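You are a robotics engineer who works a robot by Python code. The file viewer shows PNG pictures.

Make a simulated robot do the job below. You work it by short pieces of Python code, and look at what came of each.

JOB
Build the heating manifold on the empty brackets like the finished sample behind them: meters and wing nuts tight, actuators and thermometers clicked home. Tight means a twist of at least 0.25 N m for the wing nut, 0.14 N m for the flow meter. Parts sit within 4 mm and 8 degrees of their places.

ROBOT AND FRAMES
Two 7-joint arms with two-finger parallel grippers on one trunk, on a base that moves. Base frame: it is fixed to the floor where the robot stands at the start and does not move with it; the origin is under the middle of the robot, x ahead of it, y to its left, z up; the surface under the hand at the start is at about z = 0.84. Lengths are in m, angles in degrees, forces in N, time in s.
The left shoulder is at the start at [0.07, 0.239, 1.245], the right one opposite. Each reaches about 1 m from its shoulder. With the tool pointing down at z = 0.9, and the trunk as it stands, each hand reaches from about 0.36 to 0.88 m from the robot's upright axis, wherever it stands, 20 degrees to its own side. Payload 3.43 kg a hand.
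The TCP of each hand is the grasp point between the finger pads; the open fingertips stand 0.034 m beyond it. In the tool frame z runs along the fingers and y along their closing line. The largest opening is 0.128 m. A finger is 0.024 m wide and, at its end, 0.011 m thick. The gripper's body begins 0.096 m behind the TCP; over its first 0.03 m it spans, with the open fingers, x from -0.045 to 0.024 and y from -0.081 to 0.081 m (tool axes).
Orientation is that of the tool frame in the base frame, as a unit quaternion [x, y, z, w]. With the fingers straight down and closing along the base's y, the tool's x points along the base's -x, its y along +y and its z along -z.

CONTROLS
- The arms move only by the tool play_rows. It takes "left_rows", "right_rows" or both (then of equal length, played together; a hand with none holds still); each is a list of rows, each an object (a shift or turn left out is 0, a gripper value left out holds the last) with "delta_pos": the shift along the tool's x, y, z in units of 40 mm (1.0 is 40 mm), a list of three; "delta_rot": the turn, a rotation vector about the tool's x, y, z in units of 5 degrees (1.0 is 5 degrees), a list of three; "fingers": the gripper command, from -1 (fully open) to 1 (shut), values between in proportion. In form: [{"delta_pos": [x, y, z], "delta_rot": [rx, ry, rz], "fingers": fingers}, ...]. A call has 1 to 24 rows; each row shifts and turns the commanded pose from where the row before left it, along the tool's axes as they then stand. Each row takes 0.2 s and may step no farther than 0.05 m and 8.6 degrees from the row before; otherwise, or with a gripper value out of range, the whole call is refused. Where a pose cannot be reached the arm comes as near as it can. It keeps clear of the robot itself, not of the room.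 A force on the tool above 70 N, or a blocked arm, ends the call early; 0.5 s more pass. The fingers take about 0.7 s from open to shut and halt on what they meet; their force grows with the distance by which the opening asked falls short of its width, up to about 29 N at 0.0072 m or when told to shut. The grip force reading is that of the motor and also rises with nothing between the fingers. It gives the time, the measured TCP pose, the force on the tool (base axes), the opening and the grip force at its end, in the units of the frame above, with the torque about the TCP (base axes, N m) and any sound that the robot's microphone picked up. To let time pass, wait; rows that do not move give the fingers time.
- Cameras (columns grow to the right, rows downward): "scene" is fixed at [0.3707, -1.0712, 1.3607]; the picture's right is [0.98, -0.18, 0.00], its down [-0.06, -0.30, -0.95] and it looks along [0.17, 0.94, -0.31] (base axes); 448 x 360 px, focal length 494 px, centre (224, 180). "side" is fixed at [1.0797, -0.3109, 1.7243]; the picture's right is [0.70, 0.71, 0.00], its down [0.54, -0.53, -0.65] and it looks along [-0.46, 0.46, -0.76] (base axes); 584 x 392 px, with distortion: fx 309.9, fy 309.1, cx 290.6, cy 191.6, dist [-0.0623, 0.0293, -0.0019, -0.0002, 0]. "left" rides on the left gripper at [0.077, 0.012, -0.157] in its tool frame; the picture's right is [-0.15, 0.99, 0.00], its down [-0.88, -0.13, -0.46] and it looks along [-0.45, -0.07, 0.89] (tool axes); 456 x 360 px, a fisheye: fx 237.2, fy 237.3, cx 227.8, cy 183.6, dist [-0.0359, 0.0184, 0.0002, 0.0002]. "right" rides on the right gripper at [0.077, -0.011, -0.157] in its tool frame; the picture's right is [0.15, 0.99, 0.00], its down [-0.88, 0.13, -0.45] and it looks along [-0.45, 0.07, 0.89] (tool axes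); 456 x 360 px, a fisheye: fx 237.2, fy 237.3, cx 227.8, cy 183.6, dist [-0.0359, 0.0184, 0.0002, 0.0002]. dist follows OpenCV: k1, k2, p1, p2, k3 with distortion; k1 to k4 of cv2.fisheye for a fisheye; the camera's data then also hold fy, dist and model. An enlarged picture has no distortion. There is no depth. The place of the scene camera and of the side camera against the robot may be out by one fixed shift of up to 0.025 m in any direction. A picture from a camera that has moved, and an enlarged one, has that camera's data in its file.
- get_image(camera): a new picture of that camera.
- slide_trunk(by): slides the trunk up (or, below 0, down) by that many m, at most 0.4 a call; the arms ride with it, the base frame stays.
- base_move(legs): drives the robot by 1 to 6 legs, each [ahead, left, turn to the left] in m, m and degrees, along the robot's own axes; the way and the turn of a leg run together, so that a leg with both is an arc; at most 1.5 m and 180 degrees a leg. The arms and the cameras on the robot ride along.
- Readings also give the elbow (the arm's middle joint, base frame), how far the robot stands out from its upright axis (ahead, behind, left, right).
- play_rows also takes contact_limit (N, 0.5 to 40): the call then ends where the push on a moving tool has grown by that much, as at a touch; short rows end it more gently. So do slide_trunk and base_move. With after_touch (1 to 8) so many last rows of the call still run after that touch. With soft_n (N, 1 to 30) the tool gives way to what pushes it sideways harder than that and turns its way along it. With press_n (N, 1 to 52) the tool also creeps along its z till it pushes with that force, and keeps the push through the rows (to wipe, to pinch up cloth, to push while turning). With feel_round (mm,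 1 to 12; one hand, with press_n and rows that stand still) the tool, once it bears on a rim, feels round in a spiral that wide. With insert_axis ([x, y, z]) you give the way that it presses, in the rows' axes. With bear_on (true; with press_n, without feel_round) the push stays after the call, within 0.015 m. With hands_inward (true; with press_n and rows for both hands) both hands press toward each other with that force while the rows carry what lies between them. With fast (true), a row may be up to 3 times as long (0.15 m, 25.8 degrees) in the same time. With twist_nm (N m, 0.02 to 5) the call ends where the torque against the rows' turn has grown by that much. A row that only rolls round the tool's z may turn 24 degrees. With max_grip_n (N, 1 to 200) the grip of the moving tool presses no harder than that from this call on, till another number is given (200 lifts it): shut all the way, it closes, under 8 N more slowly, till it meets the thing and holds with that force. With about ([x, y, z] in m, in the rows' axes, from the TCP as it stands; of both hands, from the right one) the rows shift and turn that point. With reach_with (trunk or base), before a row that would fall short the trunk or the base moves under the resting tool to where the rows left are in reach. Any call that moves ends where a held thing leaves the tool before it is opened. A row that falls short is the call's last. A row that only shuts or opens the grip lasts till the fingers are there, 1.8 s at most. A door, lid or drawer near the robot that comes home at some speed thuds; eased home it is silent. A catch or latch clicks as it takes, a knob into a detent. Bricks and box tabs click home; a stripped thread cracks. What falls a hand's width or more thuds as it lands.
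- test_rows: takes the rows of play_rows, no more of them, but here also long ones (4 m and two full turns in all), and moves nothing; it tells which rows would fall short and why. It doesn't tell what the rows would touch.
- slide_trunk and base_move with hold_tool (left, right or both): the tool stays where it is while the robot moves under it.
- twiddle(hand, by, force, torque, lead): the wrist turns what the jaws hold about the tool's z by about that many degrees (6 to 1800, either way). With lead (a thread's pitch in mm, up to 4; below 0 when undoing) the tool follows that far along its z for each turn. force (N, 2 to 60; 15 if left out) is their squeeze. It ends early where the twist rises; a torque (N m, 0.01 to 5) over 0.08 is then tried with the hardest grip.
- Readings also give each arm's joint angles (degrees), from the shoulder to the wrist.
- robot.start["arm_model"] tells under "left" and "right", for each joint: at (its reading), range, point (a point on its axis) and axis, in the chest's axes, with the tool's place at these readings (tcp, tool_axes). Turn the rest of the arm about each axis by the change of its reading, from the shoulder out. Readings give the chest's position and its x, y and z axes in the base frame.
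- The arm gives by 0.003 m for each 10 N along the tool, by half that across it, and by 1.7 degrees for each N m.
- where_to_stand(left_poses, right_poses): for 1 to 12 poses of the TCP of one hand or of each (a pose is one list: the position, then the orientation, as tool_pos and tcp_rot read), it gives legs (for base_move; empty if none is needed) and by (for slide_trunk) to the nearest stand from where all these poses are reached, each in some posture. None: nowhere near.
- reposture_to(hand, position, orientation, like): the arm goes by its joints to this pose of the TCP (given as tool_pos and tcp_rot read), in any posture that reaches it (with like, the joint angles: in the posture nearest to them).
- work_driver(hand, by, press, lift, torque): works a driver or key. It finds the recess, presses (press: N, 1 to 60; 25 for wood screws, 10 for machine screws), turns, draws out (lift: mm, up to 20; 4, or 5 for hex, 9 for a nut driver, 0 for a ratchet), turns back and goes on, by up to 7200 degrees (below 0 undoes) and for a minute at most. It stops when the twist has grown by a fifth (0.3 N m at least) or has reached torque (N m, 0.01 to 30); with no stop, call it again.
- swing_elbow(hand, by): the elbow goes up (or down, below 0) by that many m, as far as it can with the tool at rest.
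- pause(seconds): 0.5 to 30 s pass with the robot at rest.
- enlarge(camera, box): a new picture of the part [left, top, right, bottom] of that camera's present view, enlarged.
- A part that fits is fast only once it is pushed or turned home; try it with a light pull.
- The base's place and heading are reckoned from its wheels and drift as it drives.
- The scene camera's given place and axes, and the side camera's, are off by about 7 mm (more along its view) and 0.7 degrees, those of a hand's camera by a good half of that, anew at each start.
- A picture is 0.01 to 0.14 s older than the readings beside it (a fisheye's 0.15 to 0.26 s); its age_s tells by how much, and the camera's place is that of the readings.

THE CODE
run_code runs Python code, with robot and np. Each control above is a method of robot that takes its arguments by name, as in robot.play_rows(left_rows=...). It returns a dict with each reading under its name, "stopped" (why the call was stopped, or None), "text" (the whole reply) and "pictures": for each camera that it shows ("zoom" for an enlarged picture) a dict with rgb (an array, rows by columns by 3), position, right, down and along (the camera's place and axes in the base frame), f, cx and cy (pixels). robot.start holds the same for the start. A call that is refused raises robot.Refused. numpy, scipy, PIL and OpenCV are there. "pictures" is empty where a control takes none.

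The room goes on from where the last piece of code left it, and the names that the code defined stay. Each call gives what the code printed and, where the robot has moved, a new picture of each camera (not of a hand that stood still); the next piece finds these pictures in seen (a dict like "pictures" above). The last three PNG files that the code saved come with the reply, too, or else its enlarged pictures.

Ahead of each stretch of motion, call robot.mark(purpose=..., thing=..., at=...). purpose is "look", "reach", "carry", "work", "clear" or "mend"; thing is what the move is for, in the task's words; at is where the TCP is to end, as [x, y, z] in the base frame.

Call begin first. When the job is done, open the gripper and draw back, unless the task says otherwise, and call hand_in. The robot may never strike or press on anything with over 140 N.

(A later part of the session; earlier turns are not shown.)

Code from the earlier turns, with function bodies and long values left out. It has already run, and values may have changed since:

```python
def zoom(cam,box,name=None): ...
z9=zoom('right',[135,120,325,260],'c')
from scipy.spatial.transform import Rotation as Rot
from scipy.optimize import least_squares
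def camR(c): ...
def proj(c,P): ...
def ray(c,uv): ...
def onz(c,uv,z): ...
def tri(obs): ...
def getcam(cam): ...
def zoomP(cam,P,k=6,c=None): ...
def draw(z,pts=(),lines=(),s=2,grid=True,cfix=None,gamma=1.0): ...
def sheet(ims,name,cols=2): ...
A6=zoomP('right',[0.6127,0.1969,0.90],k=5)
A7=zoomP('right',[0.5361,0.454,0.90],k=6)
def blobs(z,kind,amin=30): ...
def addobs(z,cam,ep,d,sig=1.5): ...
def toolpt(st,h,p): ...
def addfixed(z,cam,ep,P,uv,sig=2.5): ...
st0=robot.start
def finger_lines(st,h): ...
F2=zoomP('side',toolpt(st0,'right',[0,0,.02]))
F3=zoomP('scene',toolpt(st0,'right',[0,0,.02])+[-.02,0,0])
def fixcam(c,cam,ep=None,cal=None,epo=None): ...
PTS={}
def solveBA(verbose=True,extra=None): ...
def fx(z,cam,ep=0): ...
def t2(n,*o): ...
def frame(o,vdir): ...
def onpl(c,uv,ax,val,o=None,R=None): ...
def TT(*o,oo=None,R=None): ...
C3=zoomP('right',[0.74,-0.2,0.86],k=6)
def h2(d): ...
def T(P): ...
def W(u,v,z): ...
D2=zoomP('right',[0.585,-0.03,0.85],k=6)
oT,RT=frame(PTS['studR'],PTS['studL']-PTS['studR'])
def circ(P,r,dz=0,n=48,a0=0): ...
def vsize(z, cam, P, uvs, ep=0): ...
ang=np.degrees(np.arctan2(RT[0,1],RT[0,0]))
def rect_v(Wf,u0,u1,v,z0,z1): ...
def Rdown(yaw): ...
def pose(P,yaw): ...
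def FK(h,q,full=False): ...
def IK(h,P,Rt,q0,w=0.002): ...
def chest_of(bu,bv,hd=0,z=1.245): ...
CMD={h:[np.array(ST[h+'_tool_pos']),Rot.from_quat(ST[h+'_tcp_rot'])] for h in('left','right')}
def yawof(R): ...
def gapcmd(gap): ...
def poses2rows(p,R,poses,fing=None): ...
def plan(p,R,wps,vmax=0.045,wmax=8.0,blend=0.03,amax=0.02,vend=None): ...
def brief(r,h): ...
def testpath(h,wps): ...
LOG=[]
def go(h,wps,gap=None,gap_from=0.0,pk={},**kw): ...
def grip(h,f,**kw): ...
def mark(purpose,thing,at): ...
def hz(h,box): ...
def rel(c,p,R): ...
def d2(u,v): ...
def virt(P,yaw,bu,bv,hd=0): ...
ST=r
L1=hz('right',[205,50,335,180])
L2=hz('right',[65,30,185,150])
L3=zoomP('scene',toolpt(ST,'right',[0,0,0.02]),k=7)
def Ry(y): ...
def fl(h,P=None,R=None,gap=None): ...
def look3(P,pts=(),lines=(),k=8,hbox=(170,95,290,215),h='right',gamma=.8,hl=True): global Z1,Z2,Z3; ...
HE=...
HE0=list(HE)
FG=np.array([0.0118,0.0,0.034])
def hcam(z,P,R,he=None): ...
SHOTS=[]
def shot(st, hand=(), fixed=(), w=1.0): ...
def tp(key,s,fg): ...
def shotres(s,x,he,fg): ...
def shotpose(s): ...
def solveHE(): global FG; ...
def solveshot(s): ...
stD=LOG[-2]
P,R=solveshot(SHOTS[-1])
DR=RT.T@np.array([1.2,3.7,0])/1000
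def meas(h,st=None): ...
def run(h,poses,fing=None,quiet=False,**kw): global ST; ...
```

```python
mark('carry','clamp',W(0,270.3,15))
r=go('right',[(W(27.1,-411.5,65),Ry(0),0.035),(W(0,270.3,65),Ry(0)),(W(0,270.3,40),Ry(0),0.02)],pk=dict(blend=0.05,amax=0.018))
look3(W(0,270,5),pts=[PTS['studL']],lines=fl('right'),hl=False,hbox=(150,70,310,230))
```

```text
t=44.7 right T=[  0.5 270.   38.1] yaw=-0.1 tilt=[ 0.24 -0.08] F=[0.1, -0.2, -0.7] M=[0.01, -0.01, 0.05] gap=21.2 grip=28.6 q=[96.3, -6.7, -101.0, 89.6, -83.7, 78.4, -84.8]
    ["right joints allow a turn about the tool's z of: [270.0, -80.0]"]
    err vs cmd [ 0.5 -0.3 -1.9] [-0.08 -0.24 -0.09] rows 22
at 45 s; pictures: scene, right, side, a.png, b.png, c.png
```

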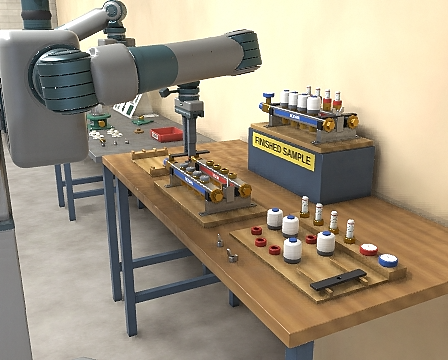

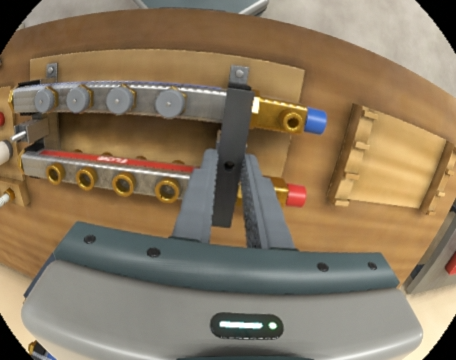

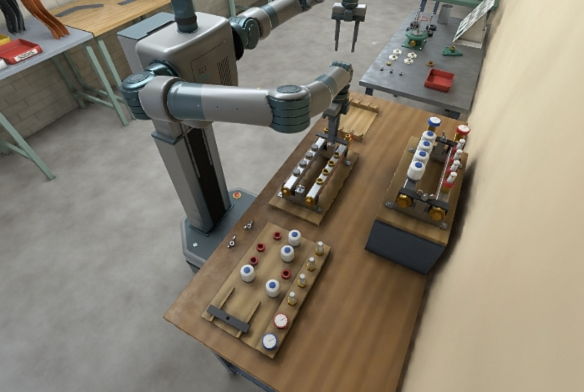

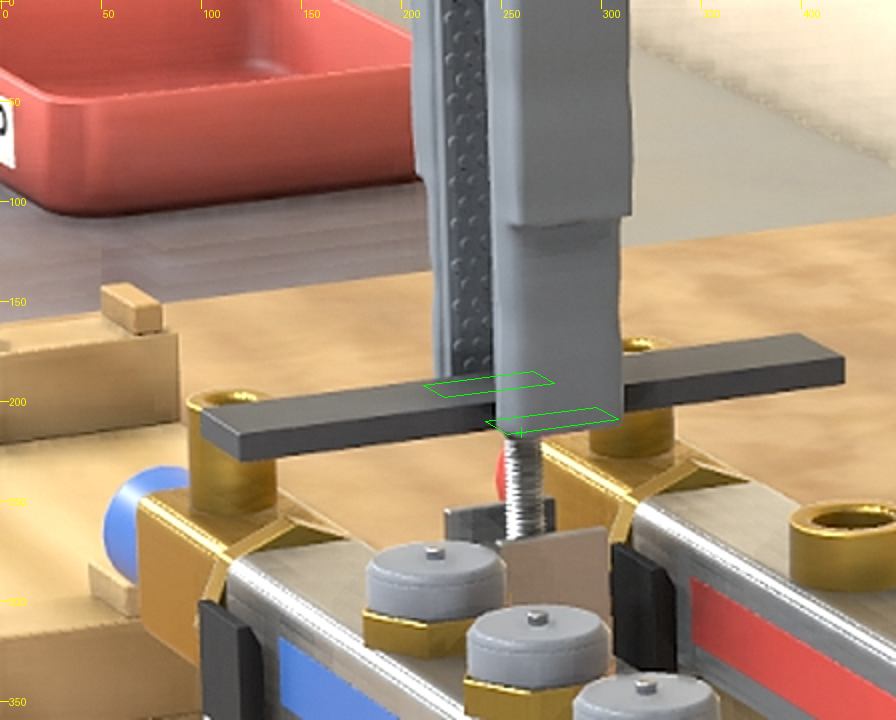

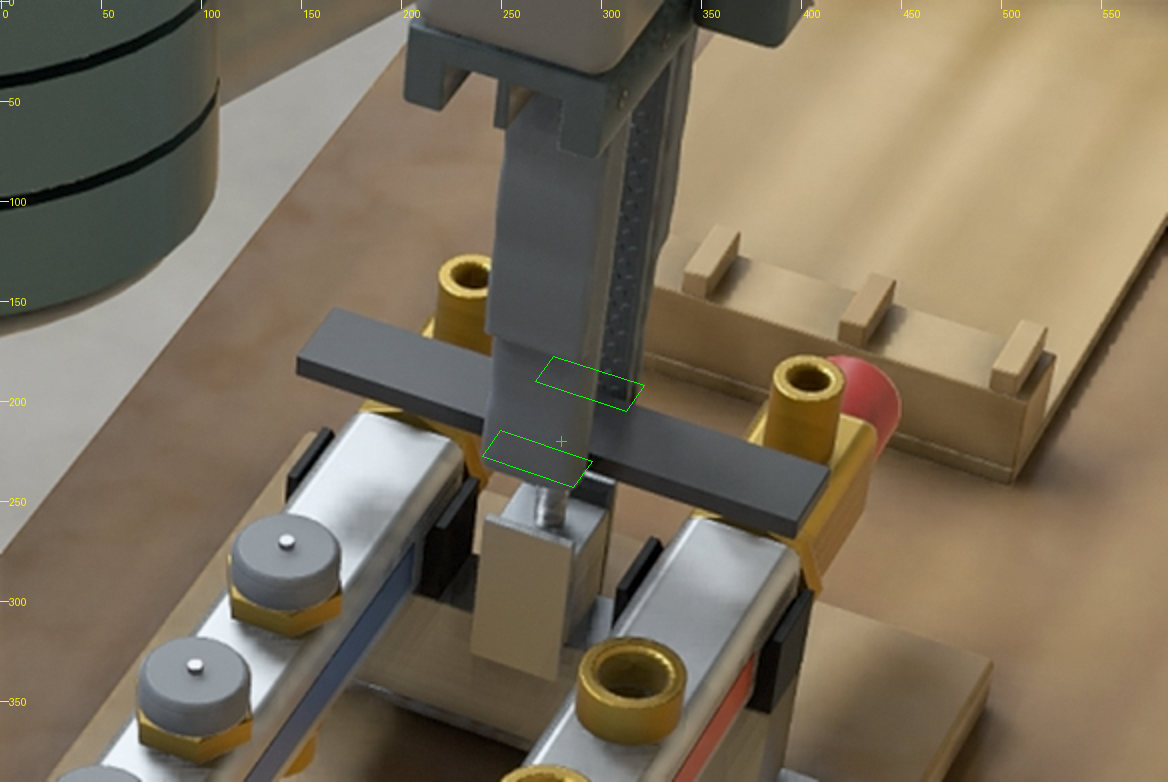

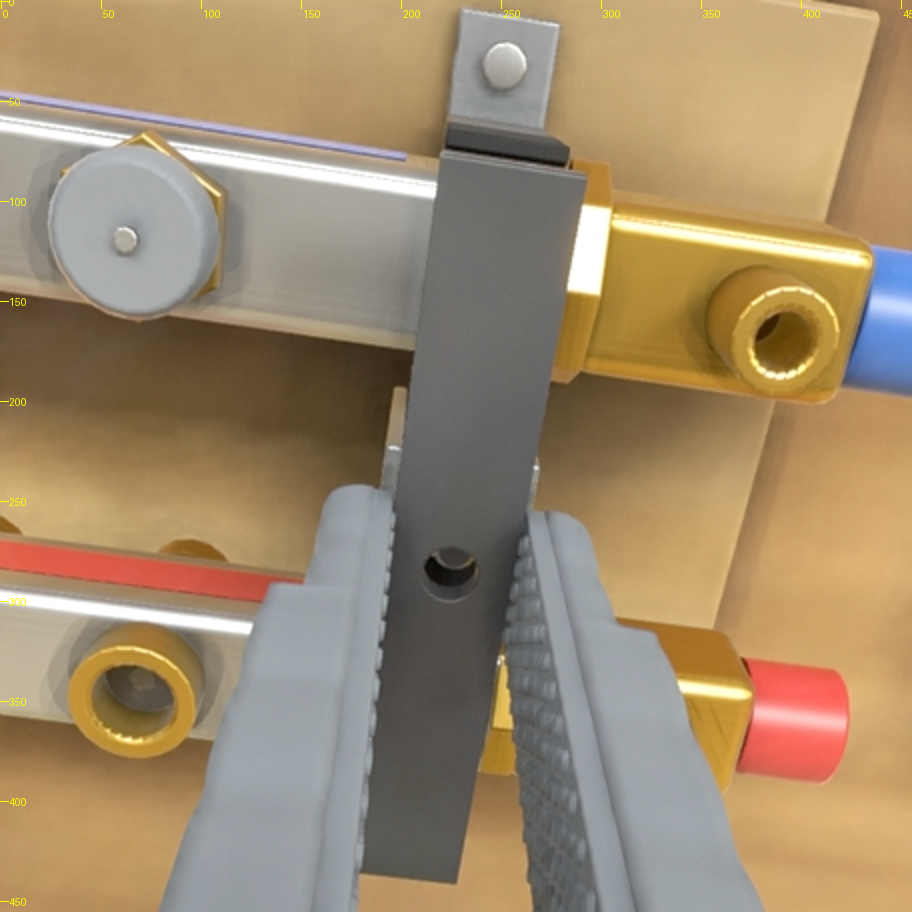

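```python
def T2(a,b): return TT((Z1,'scene',d2(*a)),(Z2,'side',d2(*b)))
cs=[T2(a,b) for a,b in [((200,409),(334,308)),((238,434),(297,358)),((845,357),(796,522)),((797,332),(829,466))]]
for c in cs: print(c)
print('centre',np.mean([c[0] for c in cs],0))
print('V4',T2((435,551),(287,540)),'V3',T2((537,616),(196,664)))
s=shot(ST,hand=[(Z3,h2({'sLf':(505,66),'V4':(126,240),'RP':(786,339),'F4':(131,702),('f',1,-1):(394,492),('f',1,1):(530,513)}))]); P,R=solveshot(s)
def toolof(z,uv,zt):
    c=hcam(z,np.zeros(3),Rot.identity()); d=ray(c,uv); return (c['position']+d*(zt/1000-c['position'][2])/d[2])*1000
hole=toolof(Z3,d2(450,575),29.3); print('hole in tool',hole,'world',T(P+R.apply(hole/1000)))
```

```text
(array([-65.5, 277.7,  11. ]), [0.0, 0.0])
(array([-65.5, 256.4,  10.8]), [0.3, 0.3])
(array([ 65.3, 256. ,  10.9]), [0.2, 0.2])
(array([ 64.9, 278.3,  11.2]), [0.3, 0.3])
centre [ -0.2   267.1    10.975]
V4 (array([-44.5, 208.7,  -3.3]), [0.3, 0.3]) V3 (array([-44.4, 159.1,  -3.4]), [0.3, 0.3])
true TCP [  0.5 269.   39.7] yaw -0.15 tilt(u,v) [ 0.17 -0.29] true-cmd [ 0.5 -1.3 -0.3] true-read [-0.  -1.   1.6] max res 2.3
hole in tool [-0.0244  0.1419 29.3   ] world [  0.6139 268.9874  10.4041]
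at 45 s; pictures: none, as the robot has not moved
```

```python
CMD['right'][0]=W(0.2,268.6,40)
r=go('right',[(W(0,270.3,37),Ry(0)),(W(0,270.3,11),Ry(0))],pk=dict(vmax=0.005,blend=0.001,amax=0.01),contact_limit=5)
look3(W(0,270,-10),pts=[PTS['studL']],lines=fl('right'),hl=False,hbox=(150,70,310,230))
```

```text
t=46.8 right T=[  0.8 272.2  15.9] yaw=-0.1 tilt=[ 0.24 -0.08] F=[-0.5, 0.1, 0.3] M=[0.04, 0.03, 0.04] gap=21.2 grip=29.1 q=[95.4, -7.5, -103.0, 88.9, -84.4, 76.4, -84.9] STOP: stopped in row 7 (right hand): the force on the tool changed by as much as was asked; the commanded pose now lies on the row's line, as far along as the tool got
    ["right joints allow a turn about the tool's z of: [260.0, -80.0]", "stopped in row 7 (right hand): the force on the tool changed by as much as was asked; the commanded pose now lies on the row's line, as far along as the tool got"]
    err vs cmd [0.8 1.9 0. ] [-0.08 -0.24 -0.09] rows 7
at 47 s; pictures: scene, right, side, a.png, b.png, c.png
```

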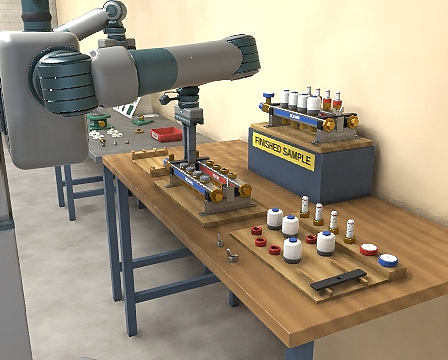

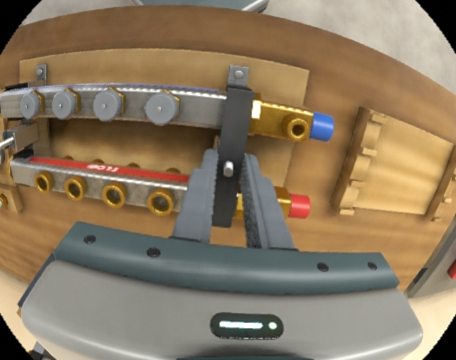

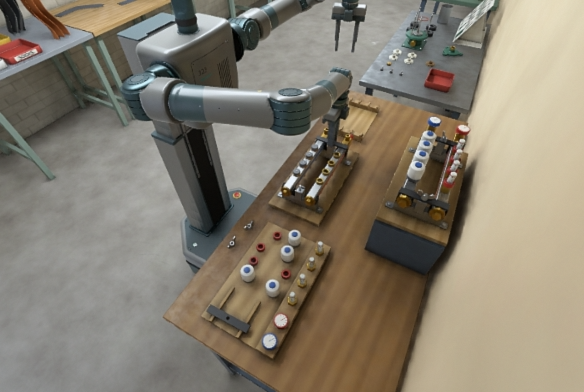

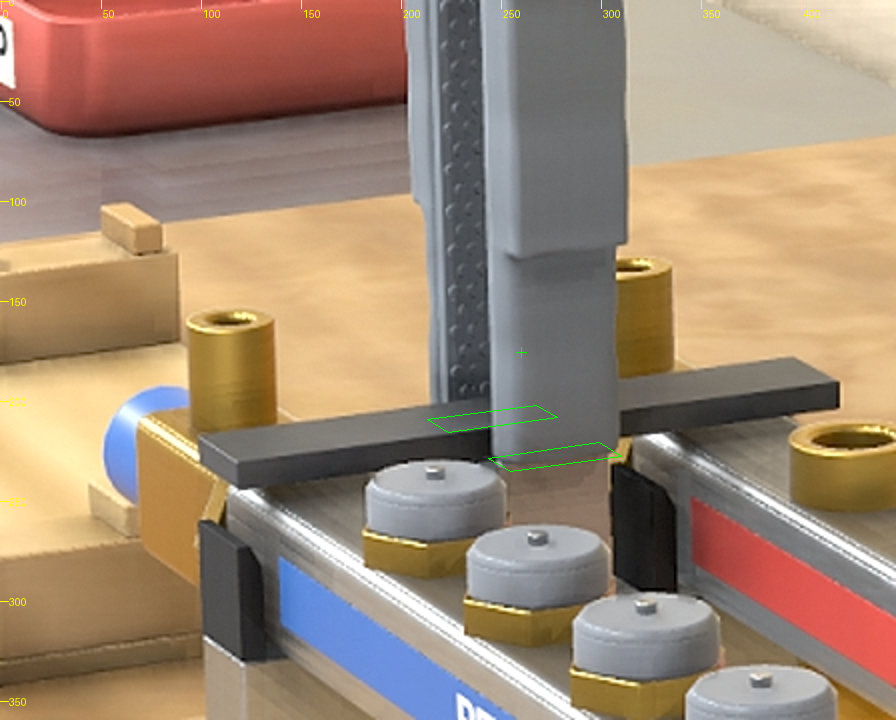

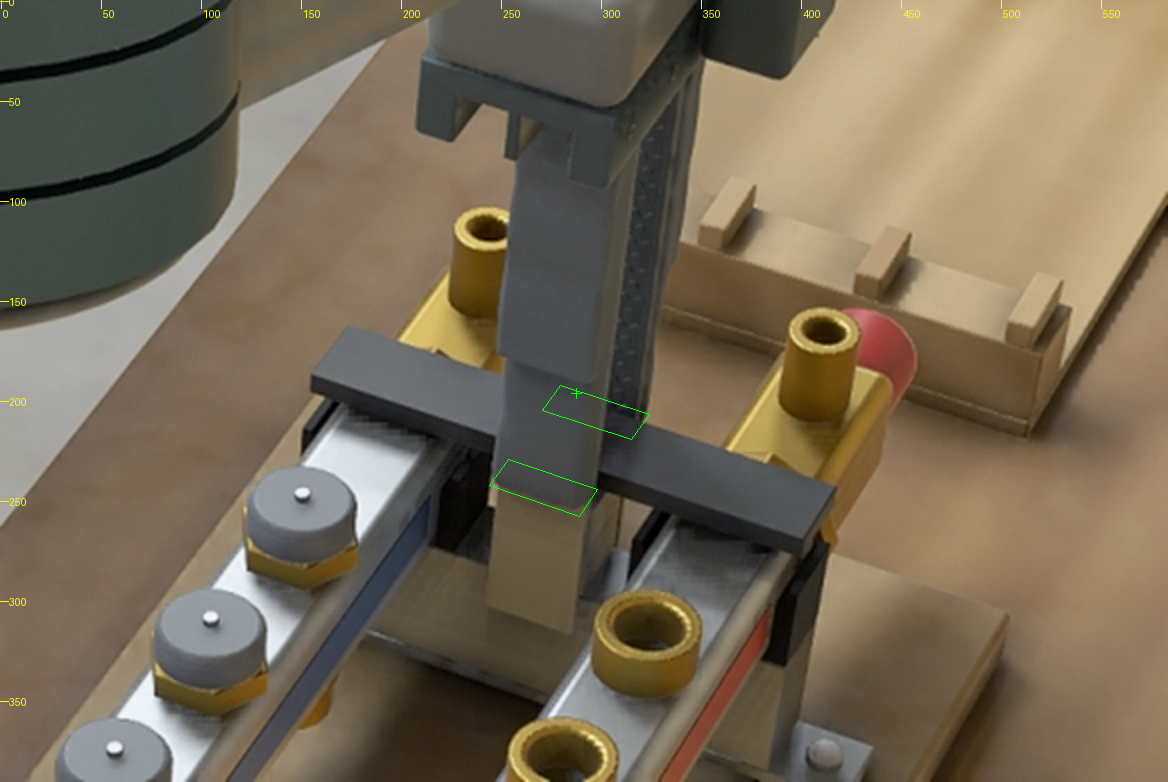

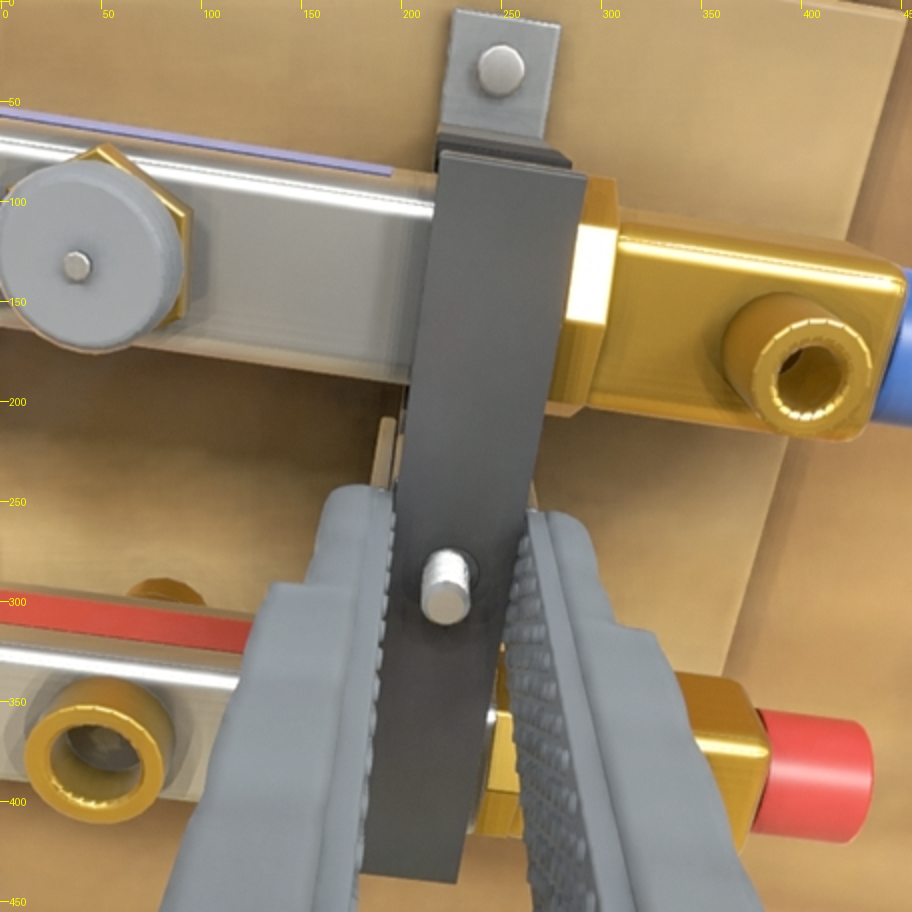

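```python
CMD['right'][0]=W(0.2,270.8,16.9)
mark('clear','clamp',W(0,270.3,60))
r=grip('right',gapcmd(0.035),quiet=True)
mark('reach','clamp',W(16.5,-459.5,-56.5))
r=go('right',[(W(0.2,270.8,65),Ry(0)),(W(16.5,-461,65),Ry(2.05)),(W(16.5,-461,-56.5),Ry(2.05),0.03)],pk=dict(blend=0.05,amax=0.02,vmax=0.048))
look3(W(16,-460,-80),pts=[PTS['c2']],lines=fl('right'),hl=False)
Z4=zoomP('scene',W(0,270,-10),k=8); draw(Z4).save('b.png')
```

```text
t=53.1 right T=[  14.5 -460.3  -56.5] yaw=1.9 tilt=[0.23 0.04] F=[0.4, 0.0, 1.0] M=[-0.02, -0.04, -0.01] gap=35.4 grip=0.0 q=[92.8, 75.7, -112.7, 98.7, -92.6, 69.9, -158.7]
    ["right joints allow a turn about the tool's z of: [330.0, -10.0]"]
    err vs cmd [-2.   0.7  0. ] [ 0.04 -0.23 -0.16] rows 23
at 53 s; pictures: scene, right, side, a.png, c.png, b.png
```

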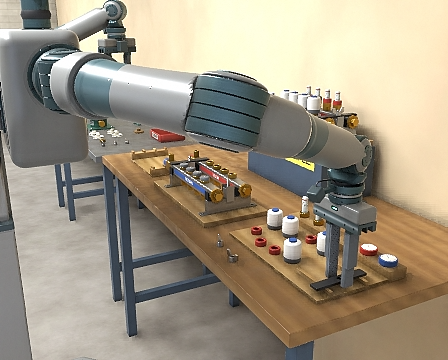

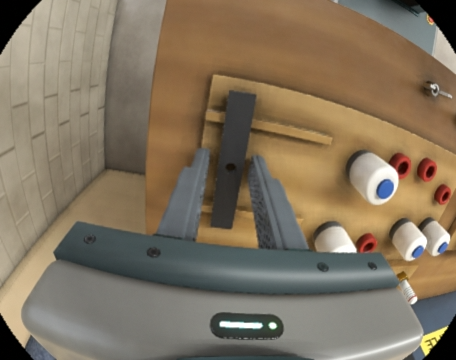

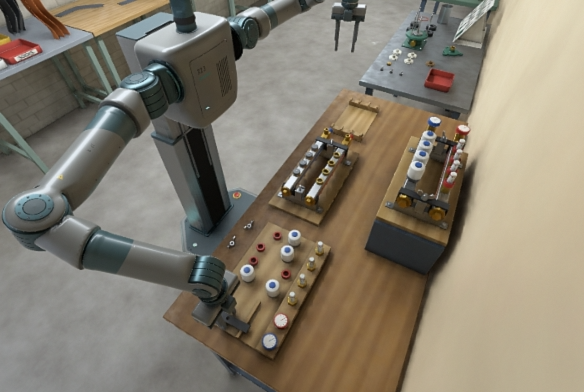

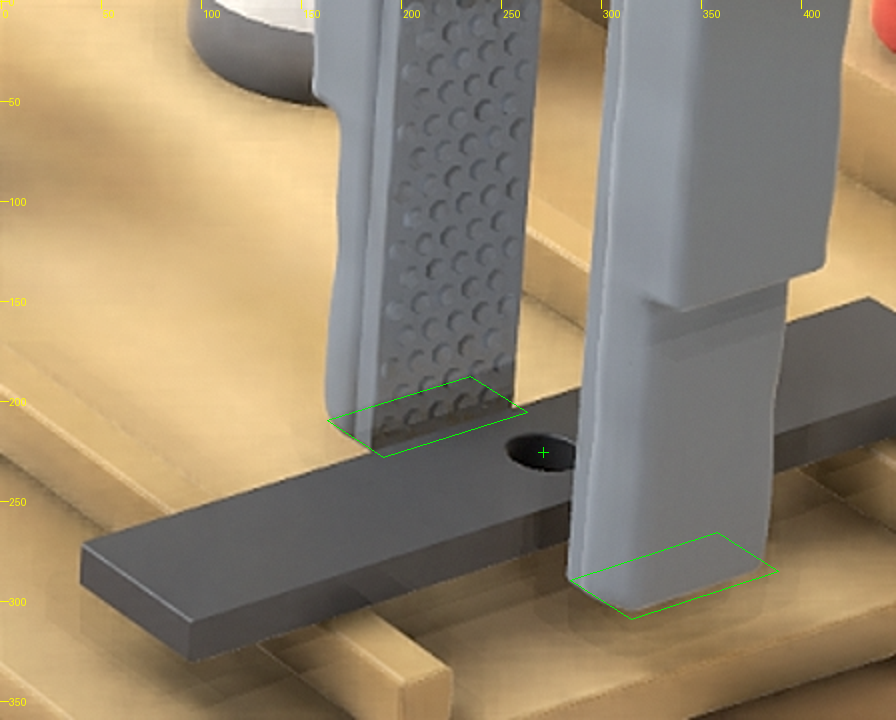

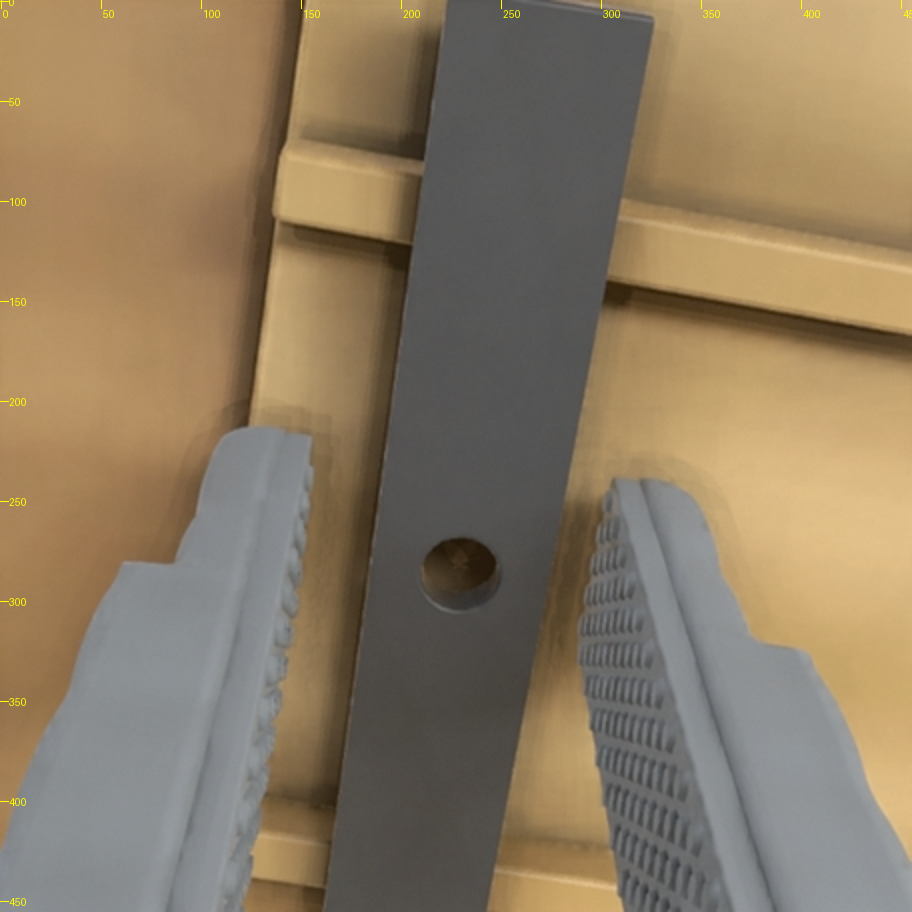

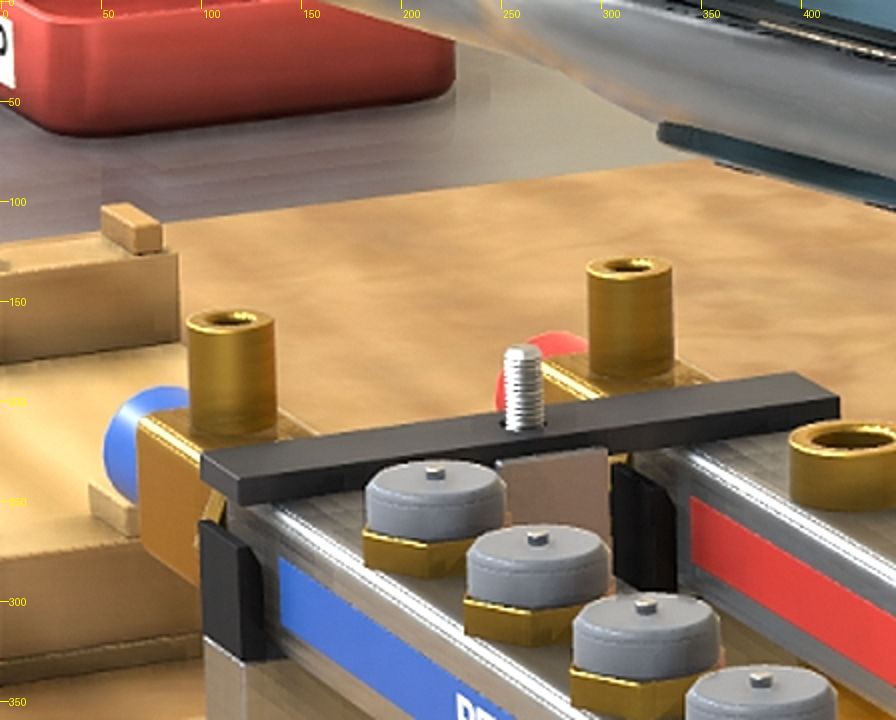

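```python
r=grip('right',1.0)
Zg=hz('right',[170,95,290,215]); draw(Zg,gamma=.7).save('g.png')
hole=toolof(Z3,d2(461,574),29.3); print('hole before grip',hole)
mark('carry','clamp',W(0,0,17))
r=go('right',[(W(16.5,-461,62),Ry(2.05),0.035),(W(-0.8,0,62),Ry(0)),(W(-0.8,0,40),Ry(0),0.02)],pk=dict(blend=0.05,amax=0.018))
look3(W(0,0,5),pts=[PTS['studR']],lines=fl('right'),hl=False,hbox=(150,70,310,230))
```

```text
t=53.7 right T=[  14.5 -459.8  -56.5] yaw=1.9 tilt=[ 0.13 -0.09] F=[-1.0, -0.2, -0.1] M=[-0.01, -0.02, -0.01] gap=21.4 grip=29.5 q=[92.8, 75.6, -112.7, 98.7, -92.6, 70.0, -158.6]
    ["right joints allow a turn about the tool's z of: [330.0, -10.0]"]
    err vs cmd [-2.   1.2  0. ] [-0.09 -0.13 -0.16] rows 1
hole before grip [-1.4995  1.8161 29.3   ]
t=58.2 right T=[-1.5  2.1 39.6] yaw=-0.2 tilt=[ 0.13 -0.1 ] F=[-0.7, -0.4, -1.5] M=[0.03, 0.01, 0.02] gap=21.4 grip=29.4 q=[98.1, 29.3, -103.3, 120.0, -88.6, 78.5, -90.0]
    ["right joints allow a turn about the tool's z of: [260.0, -80.0]"]
    err vs cmd [-0.7  2.1 -0.4] [-0.1  -0.13 -0.2 ] rows 17
at 58 s; pictures: scene, right, side, a.png, b.png, c.png
```

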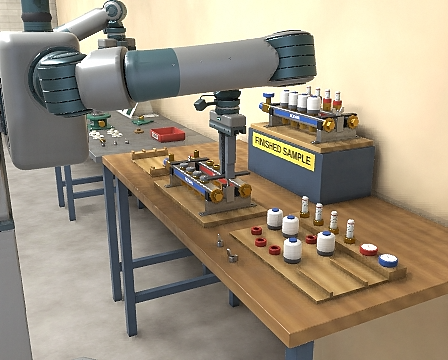

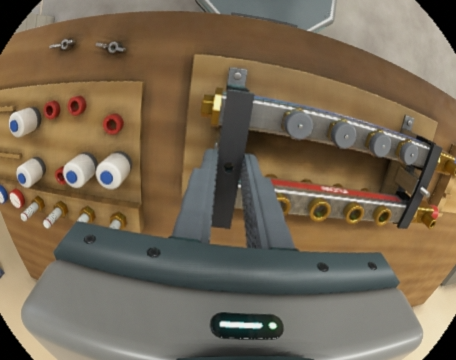

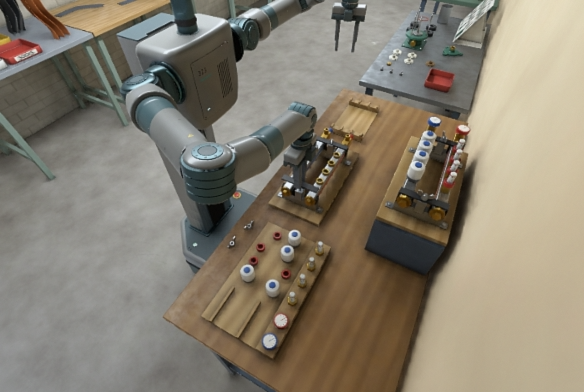

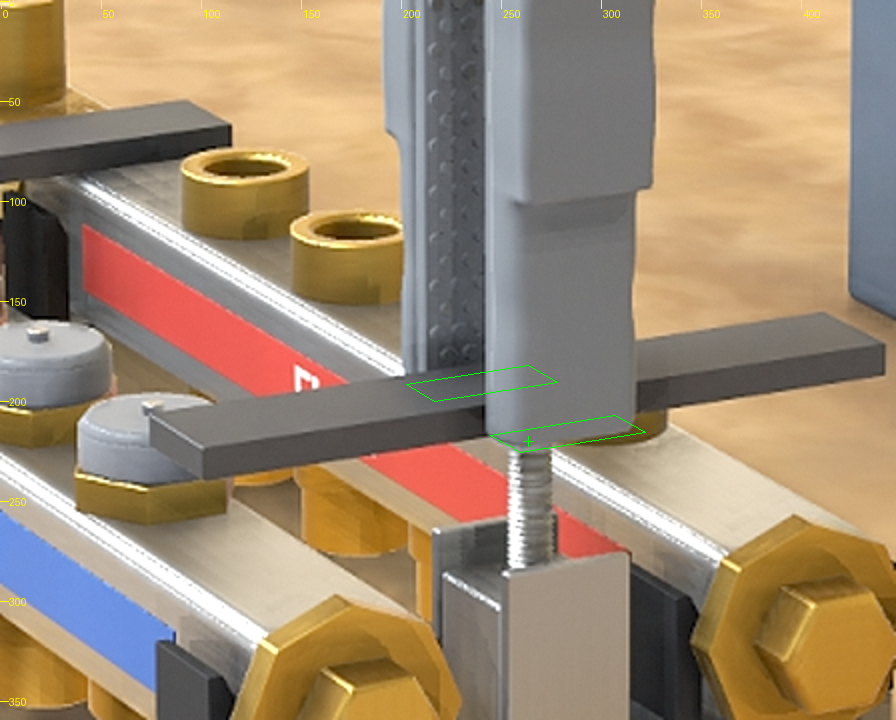

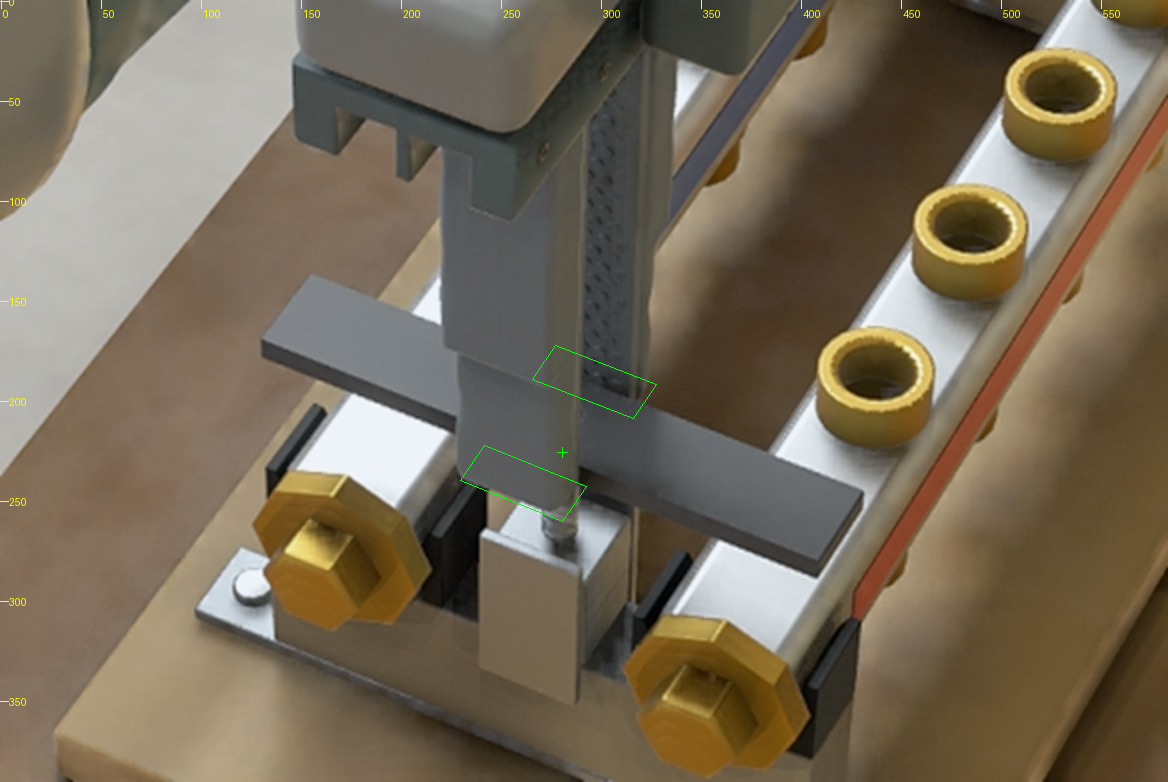

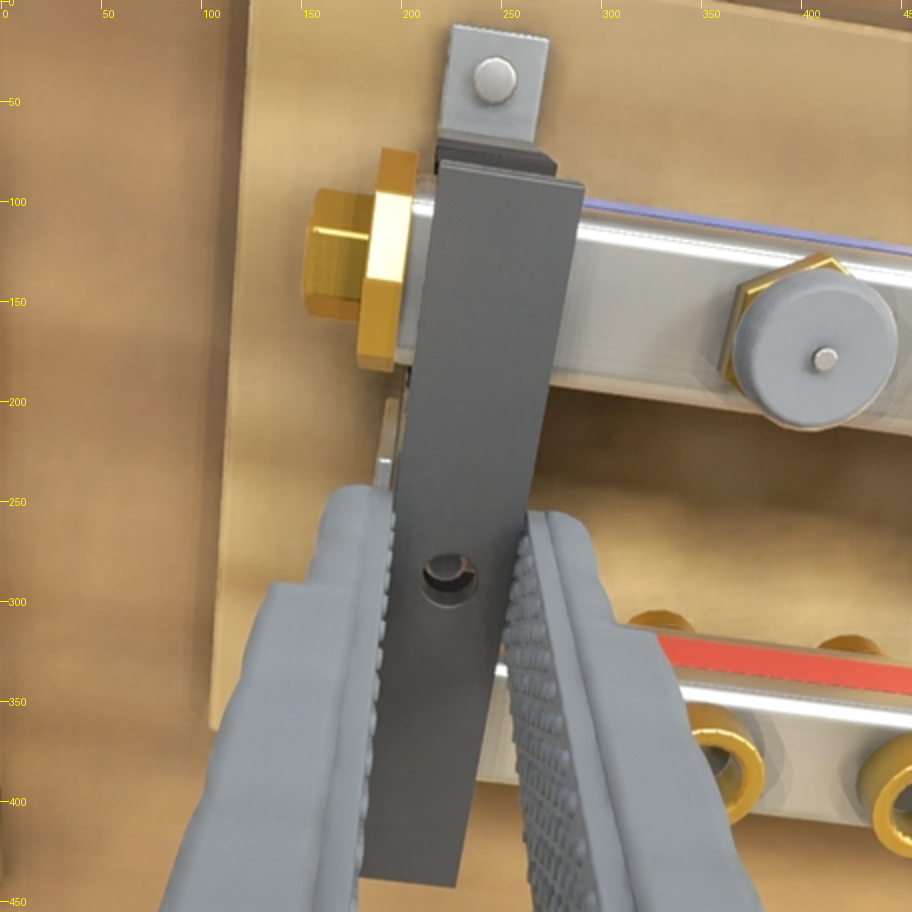

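```python
cs=[T2(a,b) for a,b in [((150,418),(311,274)),((202,449),(261,339)),((885,342),(818,562)),((821,311),(863,494))]]
for c in cs: print(c)
print('centre',np.mean([c[0] for c in cs],0))
s=shot(ST,hand=[(Z3,h2({'sRf':(495,80),'V1':(826,359),('f',1,-1):(394,492),('f',1,1):(530,513)}))]); P,R=solveshot(s)
hole=toolof(Z3,d2(449,580),29.3); print('hole in tool',hole,'world',T(P+R.apply(hole/1000)))
```

```text
(array([-66.6,  11.3,  11. ]), [0.3, 0.3])
(array([-66.7, -10.4,  11.4]), [0.1, 0.1])
(array([ 64.1, -11.2,  11.6]), [0.2, 0.2])
(array([64. , 10.6, 11.2]), [0.6, 0.6])
centre [-1.3    0.075 11.3  ]
true TCP [-2.2  1.  39.9] yaw -0.15 tilt(u,v) [ 0.11 -0.18] true-cmd [-1.4  1.  -0.1] true-read [-0.7 -1.1  0.3] max res 2.1
hole in tool [-0.9742  0.1056 29.3   ] world [-1.181   0.9662 10.6262]
at 58 s; pictures: none, as the robot has not moved
```

```python
CMD['right'][0]=W(-2.2,0.5,40)
r=go('right',[(W(-1.0,0.0,37),Ry(0)),(W(-1.0,0.0,12),Ry(0))],pk=dict(vmax=0.005,blend=0.001,amax=0.01),contact_limit=5)
look3(W(0,0,-10),pts=[PTS['studR']],lines=fl('right'),hl=False,hbox=(150,70,310,230))
```

```text
t=60.1 right T=[ 1.2  0.6 17. ] yaw=-0.2 tilt=[0.11 0.02] F=[-1.6, 1.7, -0.5] M=[0.08, -0.03, 0.01] gap=21.4 grip=29.3 q=[95.8, 29.4, -104.4, 119.5, -91.5, 77.4, -90.1] STOP: stopped in row 6 (right hand): the force on the tool changed by as much as was asked; the commanded pose now lies on the row's line, as far along as the tool got
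    ["right joints allow a turn about the tool's z of: [260.0, -80.0]", "stopped in row 6 (right hand): the force on the tool changed by as much as was asked; the commanded pose now lies on the row's line, as far along as the tool got"]
    err vs cmd [2.2 0.6 0. ] [ 0.02 -0.11 -0.2 ] rows 6
at 60 s; pictures: scene, right, side, a.png, b.png, c.png
```

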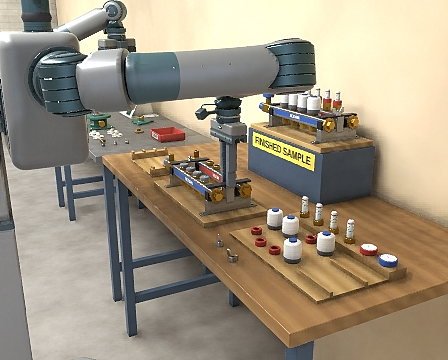

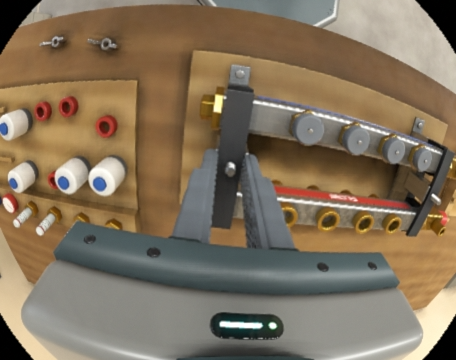

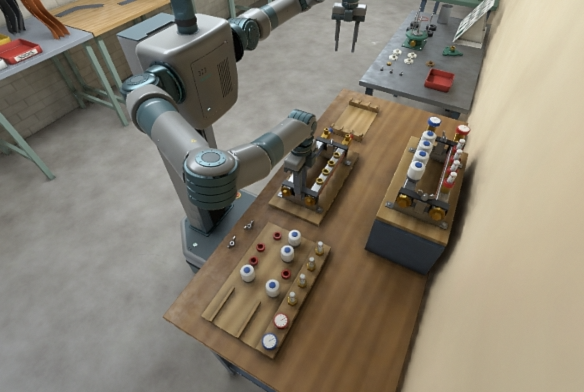

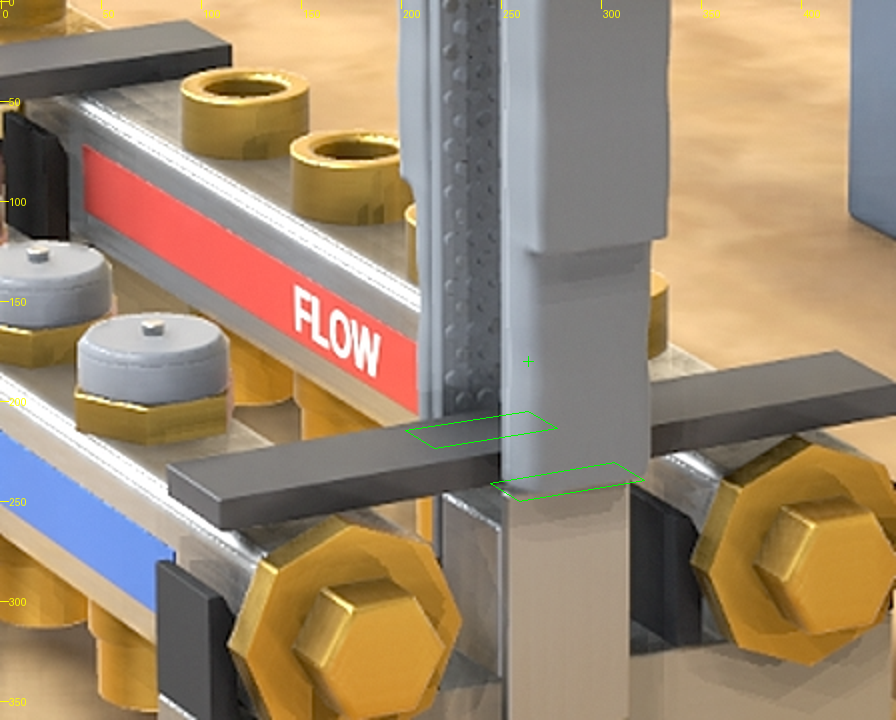

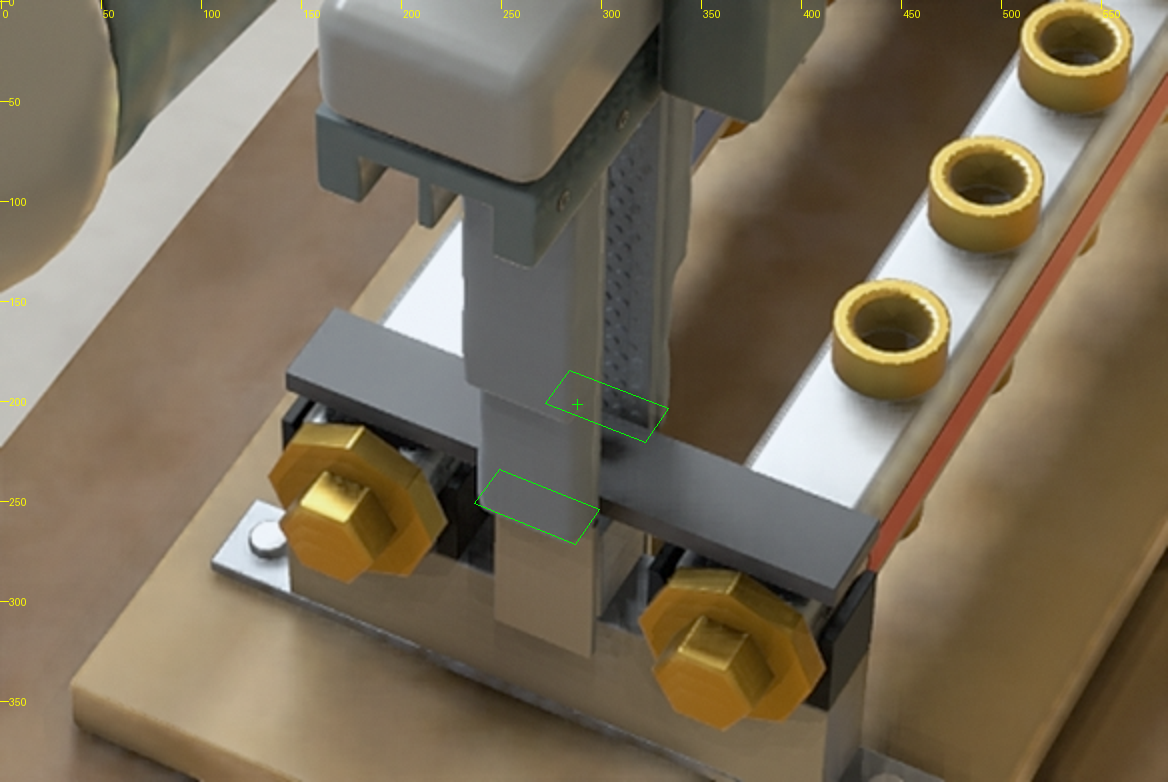

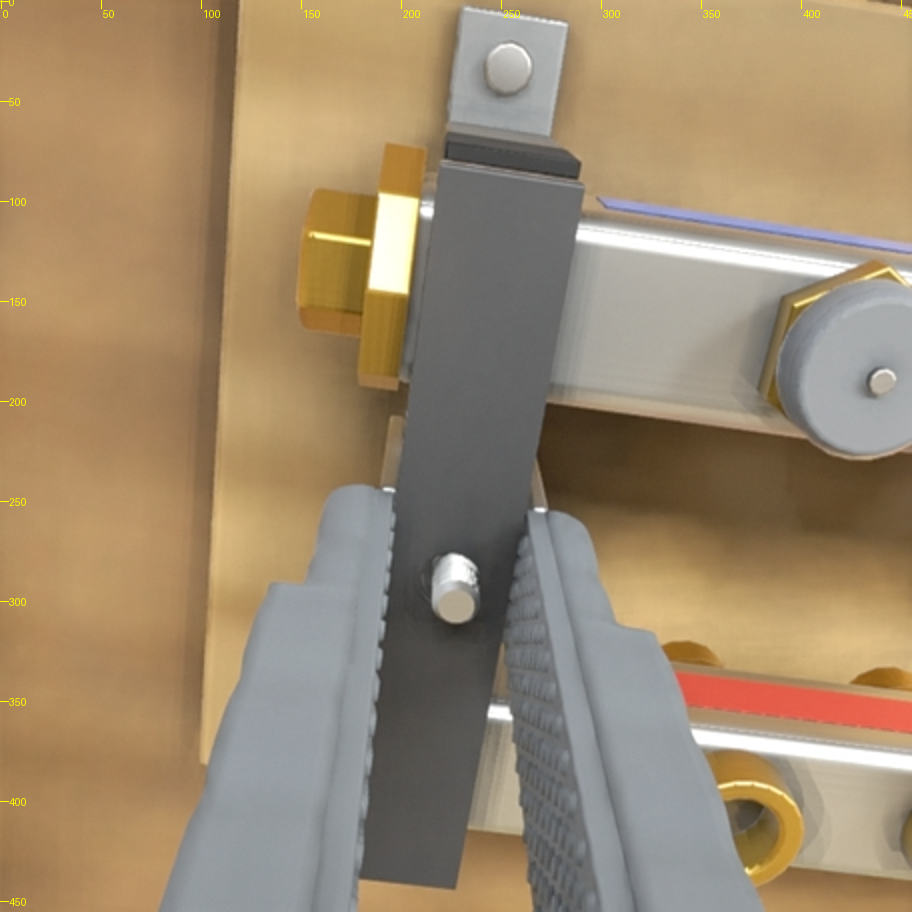

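```python
CMD['right'][0]=W(0.2,-1.0,18)
p1=W(-0.5,-0.2,18)
r=run('right',[(p1,Ry(0)),(p1,Ry(0)),(p1,Ry(0))],[None,None,None],quiet=True)
mark('clear','clamp',W(0,0,55))
r=grip('right',gapcmd(0.036),quiet=True)
zn=-109.2+5+34
mark('reach','wing nut',W(-107.3,-167.2,zn))
r=go('right',[(W(-0.5,-0.2,58),Ry(0)),(W(-107.3,-167.2,50),Ry(-14.2)),(W(-107.3,-167.2,zn),Ry(-14.2),0.03)],gap=0.058,gap_from=0.25,pk=dict(blend=0.03,amax=0.018))
look3(W(-107,-167,-90),pts=[PTS['n1']],lines=fl('right'),hl=False,hbox=(160,90,300,230))
Z4=zoomP('scene',W(0,0,-10),k=8); draw(Z4).save('b.png')
```

```text
t=64.5 right T=[-107.5 -167.2  -71.6] yaw=-14.3 tilt=[ 0.   -0.11] F=[-0.5, -0.5, 0.1] M=[-0.03, -0.01, 0.0] gap=58.4 grip=0.1 q=[86.6, 55.9, -113.4, 138.6, -111.6, 74.6, -79.7]
    ["right joints allow a turn about the tool's z of: [260.0, -100.0]"]
    err vs cmd [-0.2 -0.  -1.4] [-0.11 -0.   -0.15] rows 12
at 65 s; pictures: scene, right, side, a.png, c.png, b.png
```

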